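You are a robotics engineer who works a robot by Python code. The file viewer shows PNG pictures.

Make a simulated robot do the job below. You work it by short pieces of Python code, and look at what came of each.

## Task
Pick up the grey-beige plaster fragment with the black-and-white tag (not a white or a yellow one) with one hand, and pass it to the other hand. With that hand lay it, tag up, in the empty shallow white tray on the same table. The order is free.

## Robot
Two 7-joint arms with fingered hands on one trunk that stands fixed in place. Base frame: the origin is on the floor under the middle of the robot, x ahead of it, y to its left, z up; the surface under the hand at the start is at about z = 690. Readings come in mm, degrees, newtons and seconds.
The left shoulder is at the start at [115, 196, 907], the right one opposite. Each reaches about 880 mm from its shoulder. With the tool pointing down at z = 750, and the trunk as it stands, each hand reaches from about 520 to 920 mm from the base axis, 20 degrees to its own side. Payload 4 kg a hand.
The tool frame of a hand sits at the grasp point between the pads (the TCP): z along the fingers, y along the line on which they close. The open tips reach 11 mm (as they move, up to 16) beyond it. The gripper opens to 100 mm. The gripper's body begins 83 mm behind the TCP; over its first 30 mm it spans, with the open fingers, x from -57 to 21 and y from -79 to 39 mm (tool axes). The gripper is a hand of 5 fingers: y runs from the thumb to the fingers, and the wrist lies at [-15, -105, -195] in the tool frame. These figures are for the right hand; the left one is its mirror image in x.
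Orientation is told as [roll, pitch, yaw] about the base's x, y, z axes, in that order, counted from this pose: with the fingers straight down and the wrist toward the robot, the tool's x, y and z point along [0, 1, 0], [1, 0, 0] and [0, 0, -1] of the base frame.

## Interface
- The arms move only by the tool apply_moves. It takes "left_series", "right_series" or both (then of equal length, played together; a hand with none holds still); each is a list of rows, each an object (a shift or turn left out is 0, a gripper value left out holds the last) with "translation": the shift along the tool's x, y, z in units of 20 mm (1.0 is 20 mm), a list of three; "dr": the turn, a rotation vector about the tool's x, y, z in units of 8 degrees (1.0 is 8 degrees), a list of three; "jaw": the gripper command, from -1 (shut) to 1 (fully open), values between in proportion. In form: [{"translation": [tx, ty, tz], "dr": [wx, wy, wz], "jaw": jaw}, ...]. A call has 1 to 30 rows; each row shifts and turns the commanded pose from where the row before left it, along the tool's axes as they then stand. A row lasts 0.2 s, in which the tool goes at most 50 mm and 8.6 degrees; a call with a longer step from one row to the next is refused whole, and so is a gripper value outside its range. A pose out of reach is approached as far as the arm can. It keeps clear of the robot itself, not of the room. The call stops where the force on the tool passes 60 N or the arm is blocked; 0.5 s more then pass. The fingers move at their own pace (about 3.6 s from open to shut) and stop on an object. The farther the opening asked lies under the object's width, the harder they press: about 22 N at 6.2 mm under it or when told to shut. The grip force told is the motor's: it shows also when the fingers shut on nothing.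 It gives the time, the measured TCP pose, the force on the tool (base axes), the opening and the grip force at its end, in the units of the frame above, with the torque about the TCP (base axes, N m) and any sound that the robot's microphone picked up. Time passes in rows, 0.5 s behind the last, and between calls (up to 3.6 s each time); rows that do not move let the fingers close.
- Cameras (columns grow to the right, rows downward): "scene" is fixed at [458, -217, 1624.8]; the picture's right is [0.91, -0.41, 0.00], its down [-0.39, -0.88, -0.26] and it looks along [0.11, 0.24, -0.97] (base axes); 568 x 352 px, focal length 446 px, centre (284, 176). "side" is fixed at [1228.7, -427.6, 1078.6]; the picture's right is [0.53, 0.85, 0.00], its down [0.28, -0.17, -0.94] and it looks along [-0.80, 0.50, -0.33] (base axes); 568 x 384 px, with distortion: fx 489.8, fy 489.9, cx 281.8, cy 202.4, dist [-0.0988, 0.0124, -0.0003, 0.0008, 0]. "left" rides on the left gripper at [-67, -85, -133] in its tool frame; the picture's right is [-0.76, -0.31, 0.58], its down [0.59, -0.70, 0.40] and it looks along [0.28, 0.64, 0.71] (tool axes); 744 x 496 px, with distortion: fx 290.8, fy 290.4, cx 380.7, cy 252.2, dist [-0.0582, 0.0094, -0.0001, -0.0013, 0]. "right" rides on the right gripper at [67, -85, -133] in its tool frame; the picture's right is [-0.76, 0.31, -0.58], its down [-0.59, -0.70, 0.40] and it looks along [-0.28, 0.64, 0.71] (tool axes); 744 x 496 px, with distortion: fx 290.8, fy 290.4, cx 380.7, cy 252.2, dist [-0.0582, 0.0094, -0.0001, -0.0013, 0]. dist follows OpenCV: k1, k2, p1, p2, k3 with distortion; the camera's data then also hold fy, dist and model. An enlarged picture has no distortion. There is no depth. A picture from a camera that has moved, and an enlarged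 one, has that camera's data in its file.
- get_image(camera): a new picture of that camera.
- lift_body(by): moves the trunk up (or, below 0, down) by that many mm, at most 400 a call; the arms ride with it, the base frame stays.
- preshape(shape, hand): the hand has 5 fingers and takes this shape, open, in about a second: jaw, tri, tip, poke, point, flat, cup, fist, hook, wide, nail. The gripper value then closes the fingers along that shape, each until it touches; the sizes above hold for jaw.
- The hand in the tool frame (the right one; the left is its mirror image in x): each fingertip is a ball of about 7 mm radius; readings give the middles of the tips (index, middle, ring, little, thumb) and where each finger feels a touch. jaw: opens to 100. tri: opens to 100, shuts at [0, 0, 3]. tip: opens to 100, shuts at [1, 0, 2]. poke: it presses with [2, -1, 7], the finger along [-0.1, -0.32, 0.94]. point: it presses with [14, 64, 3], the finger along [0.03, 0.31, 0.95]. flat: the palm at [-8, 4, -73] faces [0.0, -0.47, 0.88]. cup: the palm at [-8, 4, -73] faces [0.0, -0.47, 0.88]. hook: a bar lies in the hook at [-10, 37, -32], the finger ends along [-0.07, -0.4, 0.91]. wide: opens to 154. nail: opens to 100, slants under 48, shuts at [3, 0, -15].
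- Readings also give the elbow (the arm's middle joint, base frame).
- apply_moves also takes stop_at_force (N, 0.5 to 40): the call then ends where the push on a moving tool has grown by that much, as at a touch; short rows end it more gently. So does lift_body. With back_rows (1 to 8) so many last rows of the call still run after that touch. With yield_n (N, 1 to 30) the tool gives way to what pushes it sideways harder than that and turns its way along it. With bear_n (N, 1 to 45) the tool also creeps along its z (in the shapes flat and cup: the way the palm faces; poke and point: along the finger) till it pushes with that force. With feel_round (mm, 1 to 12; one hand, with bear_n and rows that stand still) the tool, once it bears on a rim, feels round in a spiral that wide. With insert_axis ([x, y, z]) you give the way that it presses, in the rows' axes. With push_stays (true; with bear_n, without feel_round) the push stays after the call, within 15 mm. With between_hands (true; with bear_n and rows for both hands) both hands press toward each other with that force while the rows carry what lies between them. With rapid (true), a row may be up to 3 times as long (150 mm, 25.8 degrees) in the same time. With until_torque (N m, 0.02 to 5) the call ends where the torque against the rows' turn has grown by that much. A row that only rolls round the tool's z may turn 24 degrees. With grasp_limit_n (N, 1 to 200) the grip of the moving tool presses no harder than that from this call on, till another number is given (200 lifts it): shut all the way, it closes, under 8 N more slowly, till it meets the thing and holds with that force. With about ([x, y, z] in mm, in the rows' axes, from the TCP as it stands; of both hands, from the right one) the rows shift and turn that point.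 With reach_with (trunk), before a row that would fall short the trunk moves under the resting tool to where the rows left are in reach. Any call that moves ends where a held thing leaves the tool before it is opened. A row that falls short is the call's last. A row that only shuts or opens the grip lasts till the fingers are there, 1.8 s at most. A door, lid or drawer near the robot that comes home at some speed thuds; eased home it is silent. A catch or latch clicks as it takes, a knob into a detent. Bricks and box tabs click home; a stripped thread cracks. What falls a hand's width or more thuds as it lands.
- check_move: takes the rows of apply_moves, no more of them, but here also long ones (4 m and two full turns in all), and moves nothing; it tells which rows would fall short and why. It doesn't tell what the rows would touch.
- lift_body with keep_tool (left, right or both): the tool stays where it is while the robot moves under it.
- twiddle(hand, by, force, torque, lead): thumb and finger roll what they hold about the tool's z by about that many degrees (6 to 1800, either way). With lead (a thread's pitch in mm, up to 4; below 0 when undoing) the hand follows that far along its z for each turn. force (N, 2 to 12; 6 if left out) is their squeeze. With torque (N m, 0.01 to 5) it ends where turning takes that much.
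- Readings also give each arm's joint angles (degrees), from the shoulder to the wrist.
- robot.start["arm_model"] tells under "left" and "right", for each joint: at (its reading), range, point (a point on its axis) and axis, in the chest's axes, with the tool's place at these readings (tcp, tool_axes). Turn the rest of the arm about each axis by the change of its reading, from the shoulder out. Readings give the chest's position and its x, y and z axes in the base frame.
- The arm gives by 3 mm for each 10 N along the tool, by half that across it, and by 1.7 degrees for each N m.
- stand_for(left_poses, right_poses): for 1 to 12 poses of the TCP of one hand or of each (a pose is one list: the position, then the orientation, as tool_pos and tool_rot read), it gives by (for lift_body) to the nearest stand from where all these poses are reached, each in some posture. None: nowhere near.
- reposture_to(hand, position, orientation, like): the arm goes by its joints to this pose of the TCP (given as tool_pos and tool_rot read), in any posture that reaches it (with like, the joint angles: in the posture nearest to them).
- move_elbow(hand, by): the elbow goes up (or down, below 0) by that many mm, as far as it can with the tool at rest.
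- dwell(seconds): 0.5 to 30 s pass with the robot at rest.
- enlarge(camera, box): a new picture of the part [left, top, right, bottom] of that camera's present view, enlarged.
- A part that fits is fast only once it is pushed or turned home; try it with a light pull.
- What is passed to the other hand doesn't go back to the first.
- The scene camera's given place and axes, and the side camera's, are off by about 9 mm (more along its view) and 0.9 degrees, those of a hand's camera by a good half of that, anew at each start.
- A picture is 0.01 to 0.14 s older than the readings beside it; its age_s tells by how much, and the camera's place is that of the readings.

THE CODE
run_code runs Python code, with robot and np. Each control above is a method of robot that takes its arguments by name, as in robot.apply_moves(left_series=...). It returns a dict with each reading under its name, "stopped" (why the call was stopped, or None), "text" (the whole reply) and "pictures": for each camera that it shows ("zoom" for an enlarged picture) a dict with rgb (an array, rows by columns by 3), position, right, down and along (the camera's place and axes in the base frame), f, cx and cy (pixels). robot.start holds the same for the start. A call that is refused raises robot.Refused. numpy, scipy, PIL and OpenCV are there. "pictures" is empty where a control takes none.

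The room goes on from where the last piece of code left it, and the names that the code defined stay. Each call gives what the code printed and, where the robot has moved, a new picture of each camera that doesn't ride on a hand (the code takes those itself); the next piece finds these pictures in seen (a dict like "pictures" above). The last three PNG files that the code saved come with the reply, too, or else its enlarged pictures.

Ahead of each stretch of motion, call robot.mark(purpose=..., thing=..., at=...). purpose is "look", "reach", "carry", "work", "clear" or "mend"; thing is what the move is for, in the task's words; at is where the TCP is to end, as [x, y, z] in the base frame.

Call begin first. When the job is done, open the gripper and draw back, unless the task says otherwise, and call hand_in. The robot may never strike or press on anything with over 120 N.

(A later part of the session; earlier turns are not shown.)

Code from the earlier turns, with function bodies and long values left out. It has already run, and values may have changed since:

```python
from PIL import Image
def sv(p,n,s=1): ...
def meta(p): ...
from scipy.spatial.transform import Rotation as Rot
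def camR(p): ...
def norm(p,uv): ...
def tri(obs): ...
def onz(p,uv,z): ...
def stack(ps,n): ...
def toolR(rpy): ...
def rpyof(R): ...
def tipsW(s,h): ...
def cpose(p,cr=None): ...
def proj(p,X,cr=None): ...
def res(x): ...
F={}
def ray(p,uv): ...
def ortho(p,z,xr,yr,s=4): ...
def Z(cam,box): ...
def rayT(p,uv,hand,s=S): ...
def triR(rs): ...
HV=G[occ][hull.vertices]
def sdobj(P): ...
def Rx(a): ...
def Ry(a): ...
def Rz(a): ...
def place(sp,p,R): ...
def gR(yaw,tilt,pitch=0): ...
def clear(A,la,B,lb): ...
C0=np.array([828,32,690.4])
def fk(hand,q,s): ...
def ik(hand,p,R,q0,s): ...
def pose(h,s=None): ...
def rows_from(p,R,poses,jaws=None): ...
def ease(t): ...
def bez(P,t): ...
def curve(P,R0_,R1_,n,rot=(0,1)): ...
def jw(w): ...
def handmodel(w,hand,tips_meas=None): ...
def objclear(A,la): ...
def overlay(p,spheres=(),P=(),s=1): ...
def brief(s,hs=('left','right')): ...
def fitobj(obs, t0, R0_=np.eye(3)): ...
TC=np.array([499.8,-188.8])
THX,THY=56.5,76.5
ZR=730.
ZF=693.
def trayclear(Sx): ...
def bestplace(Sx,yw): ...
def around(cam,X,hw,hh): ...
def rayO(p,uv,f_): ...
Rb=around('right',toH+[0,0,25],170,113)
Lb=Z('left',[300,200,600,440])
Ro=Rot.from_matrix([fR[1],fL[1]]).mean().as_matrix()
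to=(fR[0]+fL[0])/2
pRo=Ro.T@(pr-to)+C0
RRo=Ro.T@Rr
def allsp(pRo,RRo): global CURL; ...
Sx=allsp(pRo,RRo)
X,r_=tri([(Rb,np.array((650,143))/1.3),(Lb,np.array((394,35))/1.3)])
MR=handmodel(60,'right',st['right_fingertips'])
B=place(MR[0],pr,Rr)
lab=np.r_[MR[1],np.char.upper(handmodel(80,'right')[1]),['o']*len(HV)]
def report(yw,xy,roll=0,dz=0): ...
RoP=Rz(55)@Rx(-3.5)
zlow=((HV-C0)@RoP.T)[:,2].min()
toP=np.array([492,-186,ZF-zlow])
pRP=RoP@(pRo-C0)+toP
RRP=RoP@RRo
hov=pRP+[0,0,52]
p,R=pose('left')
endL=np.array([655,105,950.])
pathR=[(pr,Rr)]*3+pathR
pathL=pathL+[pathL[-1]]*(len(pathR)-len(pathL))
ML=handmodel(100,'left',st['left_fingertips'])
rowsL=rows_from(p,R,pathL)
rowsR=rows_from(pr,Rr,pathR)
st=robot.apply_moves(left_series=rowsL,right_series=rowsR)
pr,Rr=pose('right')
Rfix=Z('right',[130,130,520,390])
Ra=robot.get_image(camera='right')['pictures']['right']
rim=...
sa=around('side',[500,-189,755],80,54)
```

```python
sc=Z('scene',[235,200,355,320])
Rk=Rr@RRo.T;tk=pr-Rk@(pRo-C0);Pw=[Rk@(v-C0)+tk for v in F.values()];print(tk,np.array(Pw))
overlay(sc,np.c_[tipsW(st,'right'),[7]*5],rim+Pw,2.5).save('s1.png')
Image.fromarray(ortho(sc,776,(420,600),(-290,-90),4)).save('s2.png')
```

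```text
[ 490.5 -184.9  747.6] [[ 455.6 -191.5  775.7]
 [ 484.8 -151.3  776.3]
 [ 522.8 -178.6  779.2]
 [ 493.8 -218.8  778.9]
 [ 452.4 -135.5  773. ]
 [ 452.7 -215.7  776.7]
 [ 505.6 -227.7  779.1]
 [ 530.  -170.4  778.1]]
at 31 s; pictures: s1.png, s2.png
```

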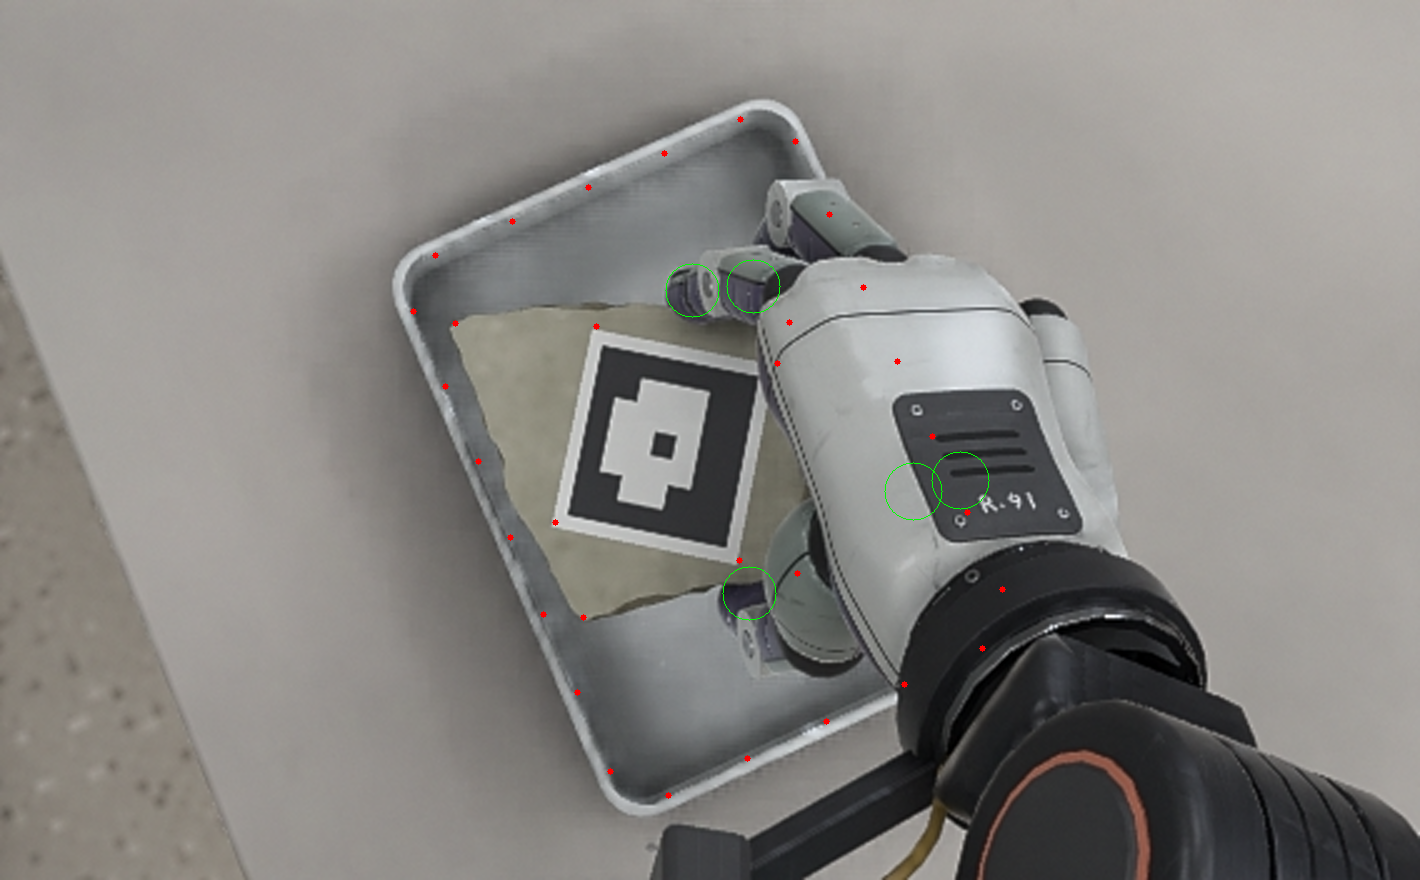

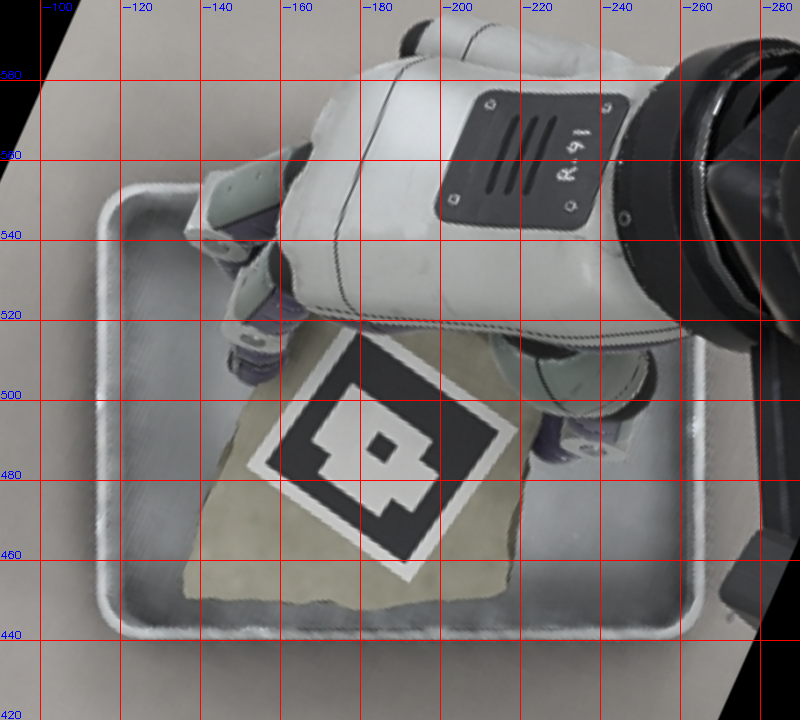

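```python
pr,Rr=pose('right')
dzs=[3,9,17,25,33,39,44,47,49,50.5,52,53.5,55,56.5,58]
path=[(pr+np.array([3*min(1,dz/9),-1*min(1,dz/9),-dz]),Rr) for dz in dzs]
robot.mark(purpose='carry',thing='grey-beige plaster fragment, into the shallow white tray',at=[float(v) for v in pr+[3,-1,-53]])
st=robot.apply_moves(right_series=rows_from(pr,Rr,path),stop_at_force=2.5);brief(st,('right',))
Rfix=Z('right',[130,130,520,390]);sv(Rfix,'s1.png',1.3)
sa=around('side',[500,-189,735],70,47);overlay(sa,(),rim,1.8).save('s2.png')
sc=Z('scene',[235,200,355,320]);overlay(sc,(),rim,1.8).save('s3.png')
```

```text
stopped: stopped in row 15 (right hand): the force on the tool changed by as much as was asked; the commanded pose now lies on the row's line, as far along as the tool got
time: 35.4
right_tool_pos: [510.3, -191.1, 717.9]
right_tool_rot: [17.6, -0.7, 70.1]
right_contact_force: [0.5, -0.8, 1.0]
right_wrist_torque: [0.09, -0.01, -0.02]
right_width: 57.7
right_grasp_force: 21.9
right_shape: tri
right_fingertips: [[8.9, 36.5, 3.9], [-8.1, 36.6, 4.2], [-22.9, -18.9, -55.7], [-32.2, -17.1, -62.8], [-0.4, -39.1, 3.3]]
right_touch: [[9.6, 33.8, 4.1], [-7.9, 33.2, 4.5], -, -, [1.2, -33.7, 2.8]]
right_joint angles: [52.3, 48.1, -32.1, 98.1, 95.6, -86.6, -31.1]
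right_elbow: [259.4, -444.1, 819.4]
right joints allow a turn about the tool's z of: [210.0, -140.0]
chest position: [68.2, 0.1, 993.4]
stopped in row 15 (right hand): the force on the tool changed by as much as was asked; the commanded pose now lies on the row's line, as far along as the tool got
at 35 s; pictures: scene, side, s1.png, s2.png, s3.png
```

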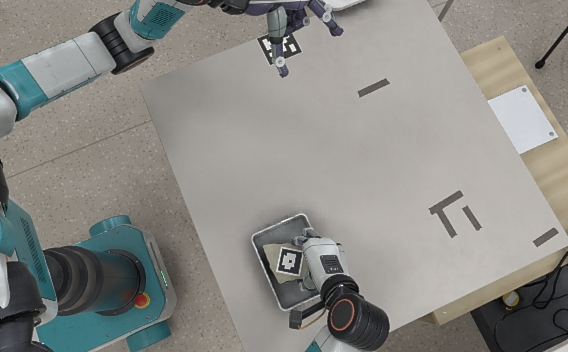

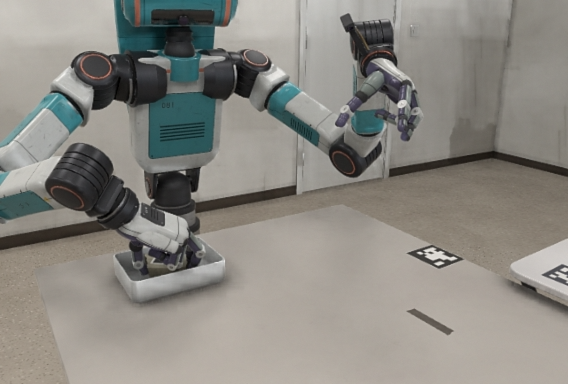

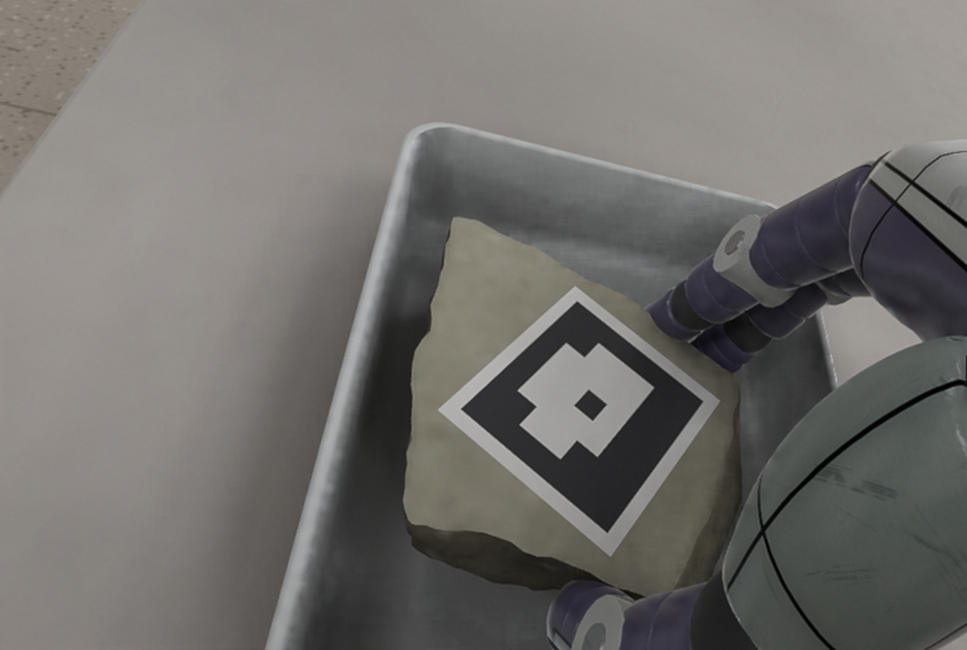

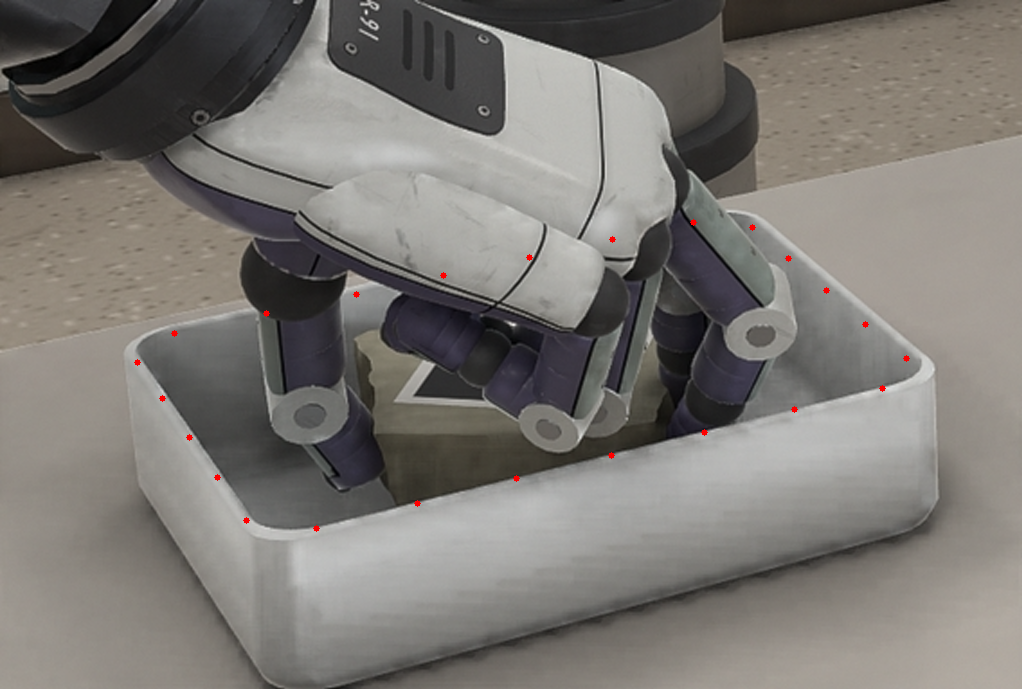

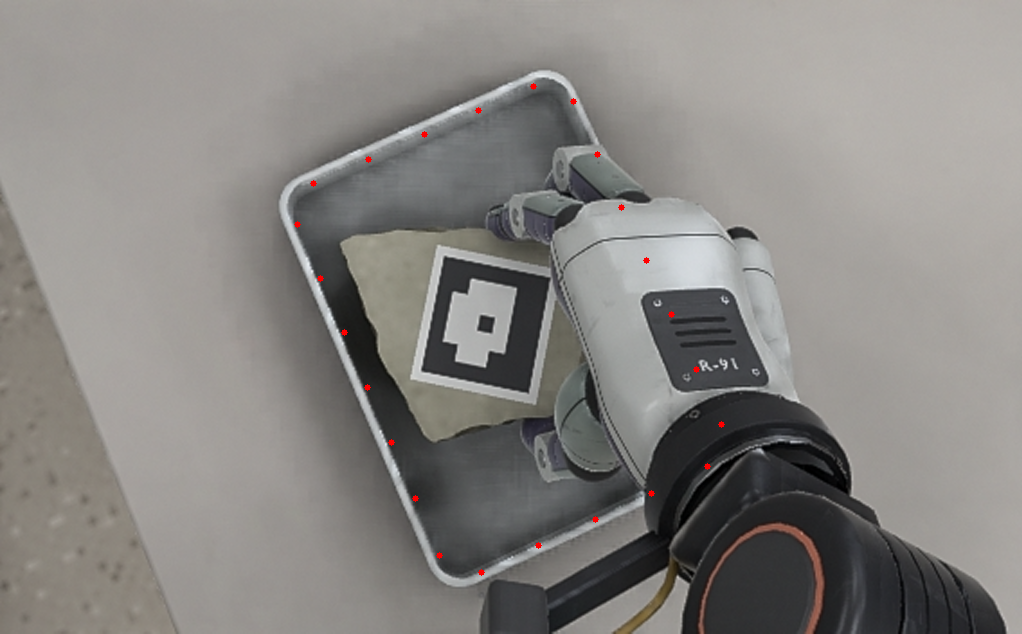

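```python
pr,Rr=pose('right');endR=pr+[25,-75,165]
robot.mark(purpose='clear',thing='grey-beige plaster fragment in the tray',at=[float(v) for v in endR])
path=curve([pr,pr+[0,0,70],pr+[0,0,125],endR],Rr,Rr,11)
rows=[{'jaw':jw(84)}]+rows_from(pr,Rr,path,[jw(84)]*5+[1]*6)
st=robot.apply_moves(right_series=rows);brief(st)
sc=Z('scene',[235,200,355,320]);overlay(sc,(),rim,1.8).save('s1.png')
sa=around('side',[500,-189,725],70,47);overlay(sa,(),rim,1.8).save('s2.png')
Rb=around('right',[500,-189,720],130,87);sv(Rb,'s3.png',1.3)
```

```text
stopped: None
time: 39.2
left_tool_pos: [654.3, 104.3, 948.8]
left_tool_rot: [-44.5, 0.3, 15.4]
left_contact_force: [-0.4, -0.5, -0.1]
left_wrist_torque: [0.0, -0.05, -0.04]
left_width: 99.9
left_grasp_force: 0.0
left_shape: tri
left_fingertips: [[-7.8, 54.5, -0.2], [7.9, 57.0, 3.9], [23.9, -16.7, -40.5], [33.0, -15.5, -48.5], [-1.2, -58.9, 2.5]]
left_joint angles: [66.4, 24.4, -16.8, 108.2, 44.8, -92.2, 67.3]
left_elbow: [358.4, 329.8, 822.6]
right_tool_pos: [534.8, -266.2, 884.6]
right_tool_rot: [17.6, -0.6, 70.1]
right_contact_force: [-0.3, 0.4, -0.1]
right_wrist_torque: [-0.01, -0.03, 0.0]
right_width: 99.9
right_grasp_force: 0.0
right_shape: tri
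right_fingertips: [[8.9, 56.1, 0.8], [-8.2, 56.5, 3.6], [-24.3, -16.6, -40.9], [-32.9, -15.2, -49.9], [-0.5, -58.2, 2.6]]
right_joint angles: [75.1, 51.6, -32.1, 86.2, 107.2, -103.6, -28.8]
right_elbow: [300.7, -456.5, 904.0]
right joints allow a turn about the tool's z of: [200.0, -50.0]
chest position: [68.8, -0.5, 993.1]
at 39 s; pictures: scene, side, s1.png, s2.png, s3.png
```

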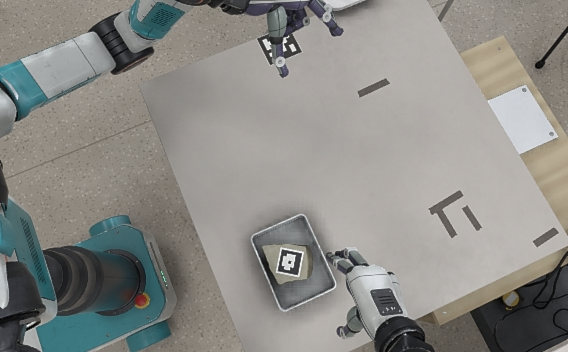

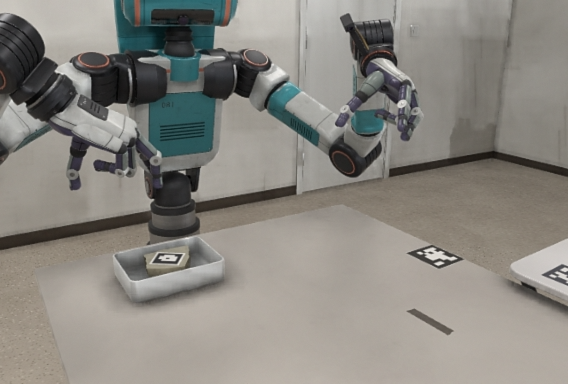

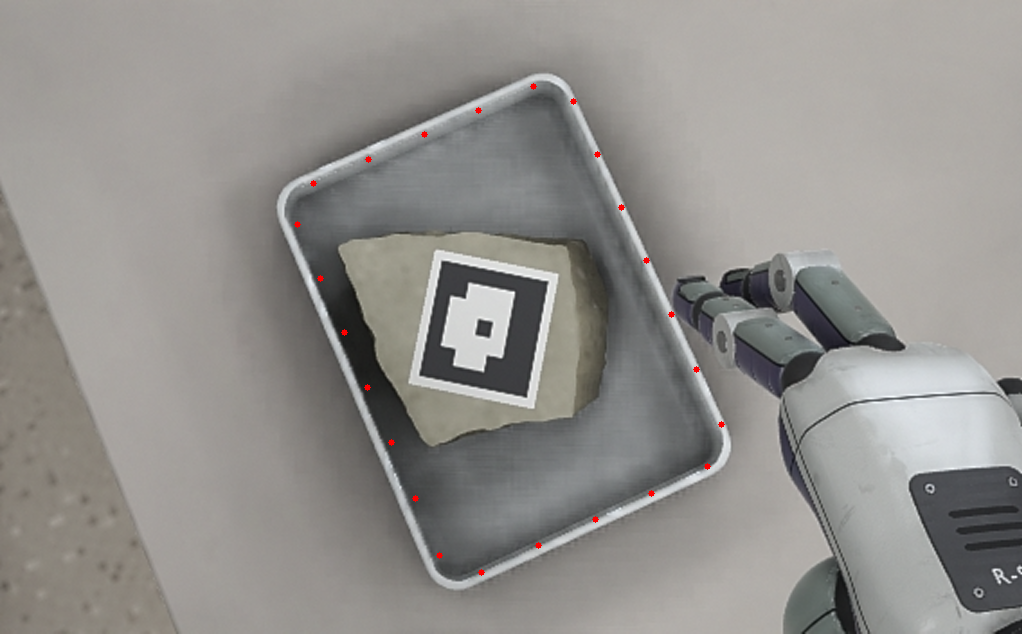

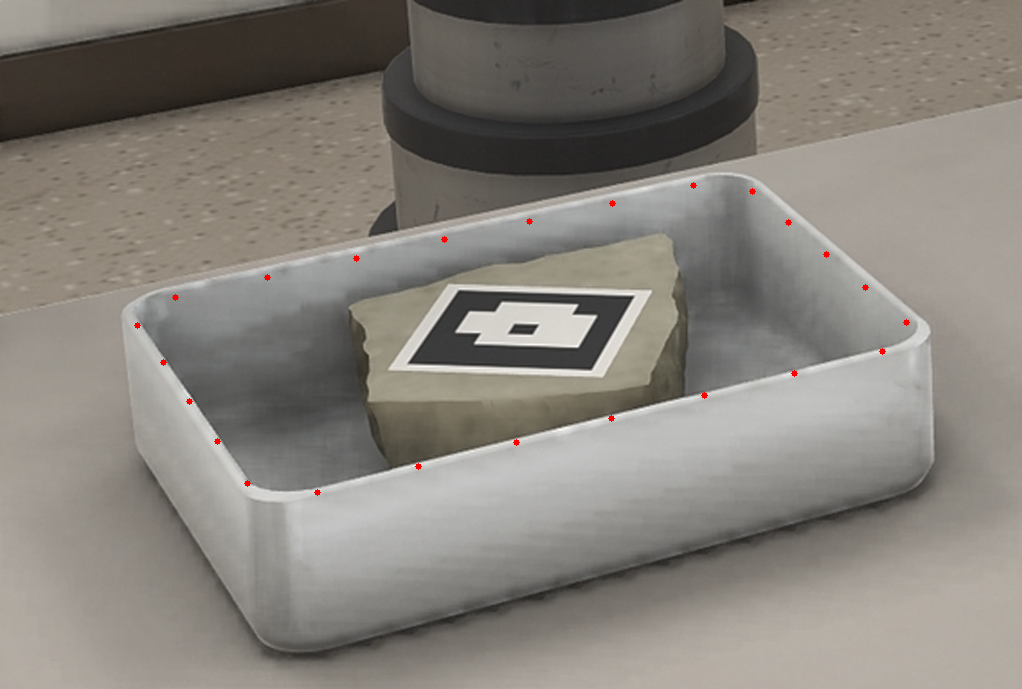

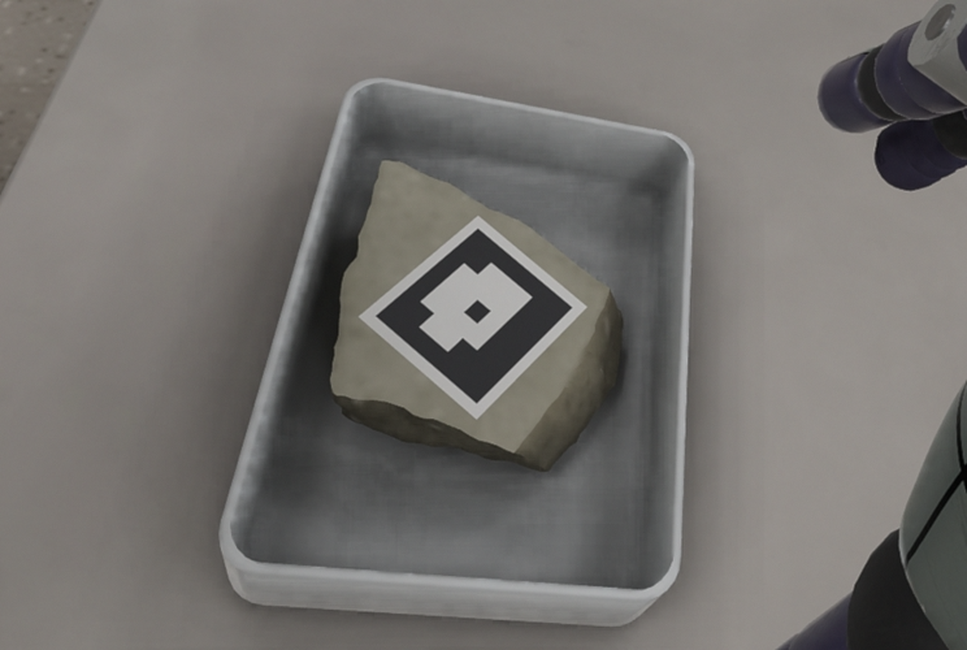

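```python
o_=[(sc,k,np.array(uv)/1.8) for k,uv in zip('ABCD',[(409,383),(435,250),(559,273),(534,409)])]+[(sa,k,np.array(uv)/1.8) for k,uv in zip('ABCD',[(448,284),(652,289),(604,377),(387,371)])]
t_,R_,f_=fitobj(o_,np.array([493,-187,693.]),Rz(55));print(t_,Rot.from_matrix(R_).as_euler('xyz',degrees=True),f_)
```

```text
[ 491.  -185.3  694.7] [ 0.6 -0.1 55.8] [-0.1 -0.4  0.1 -0.6 -0.2 -0.1  0.  -1.  -0.5  0.  -0.7  0.1 -0.8  0.  -0.1  0. ]
at 39 s; pictures: none, as the robot has not moved
```

Request:
hand_in()

```text
Handed in.
```

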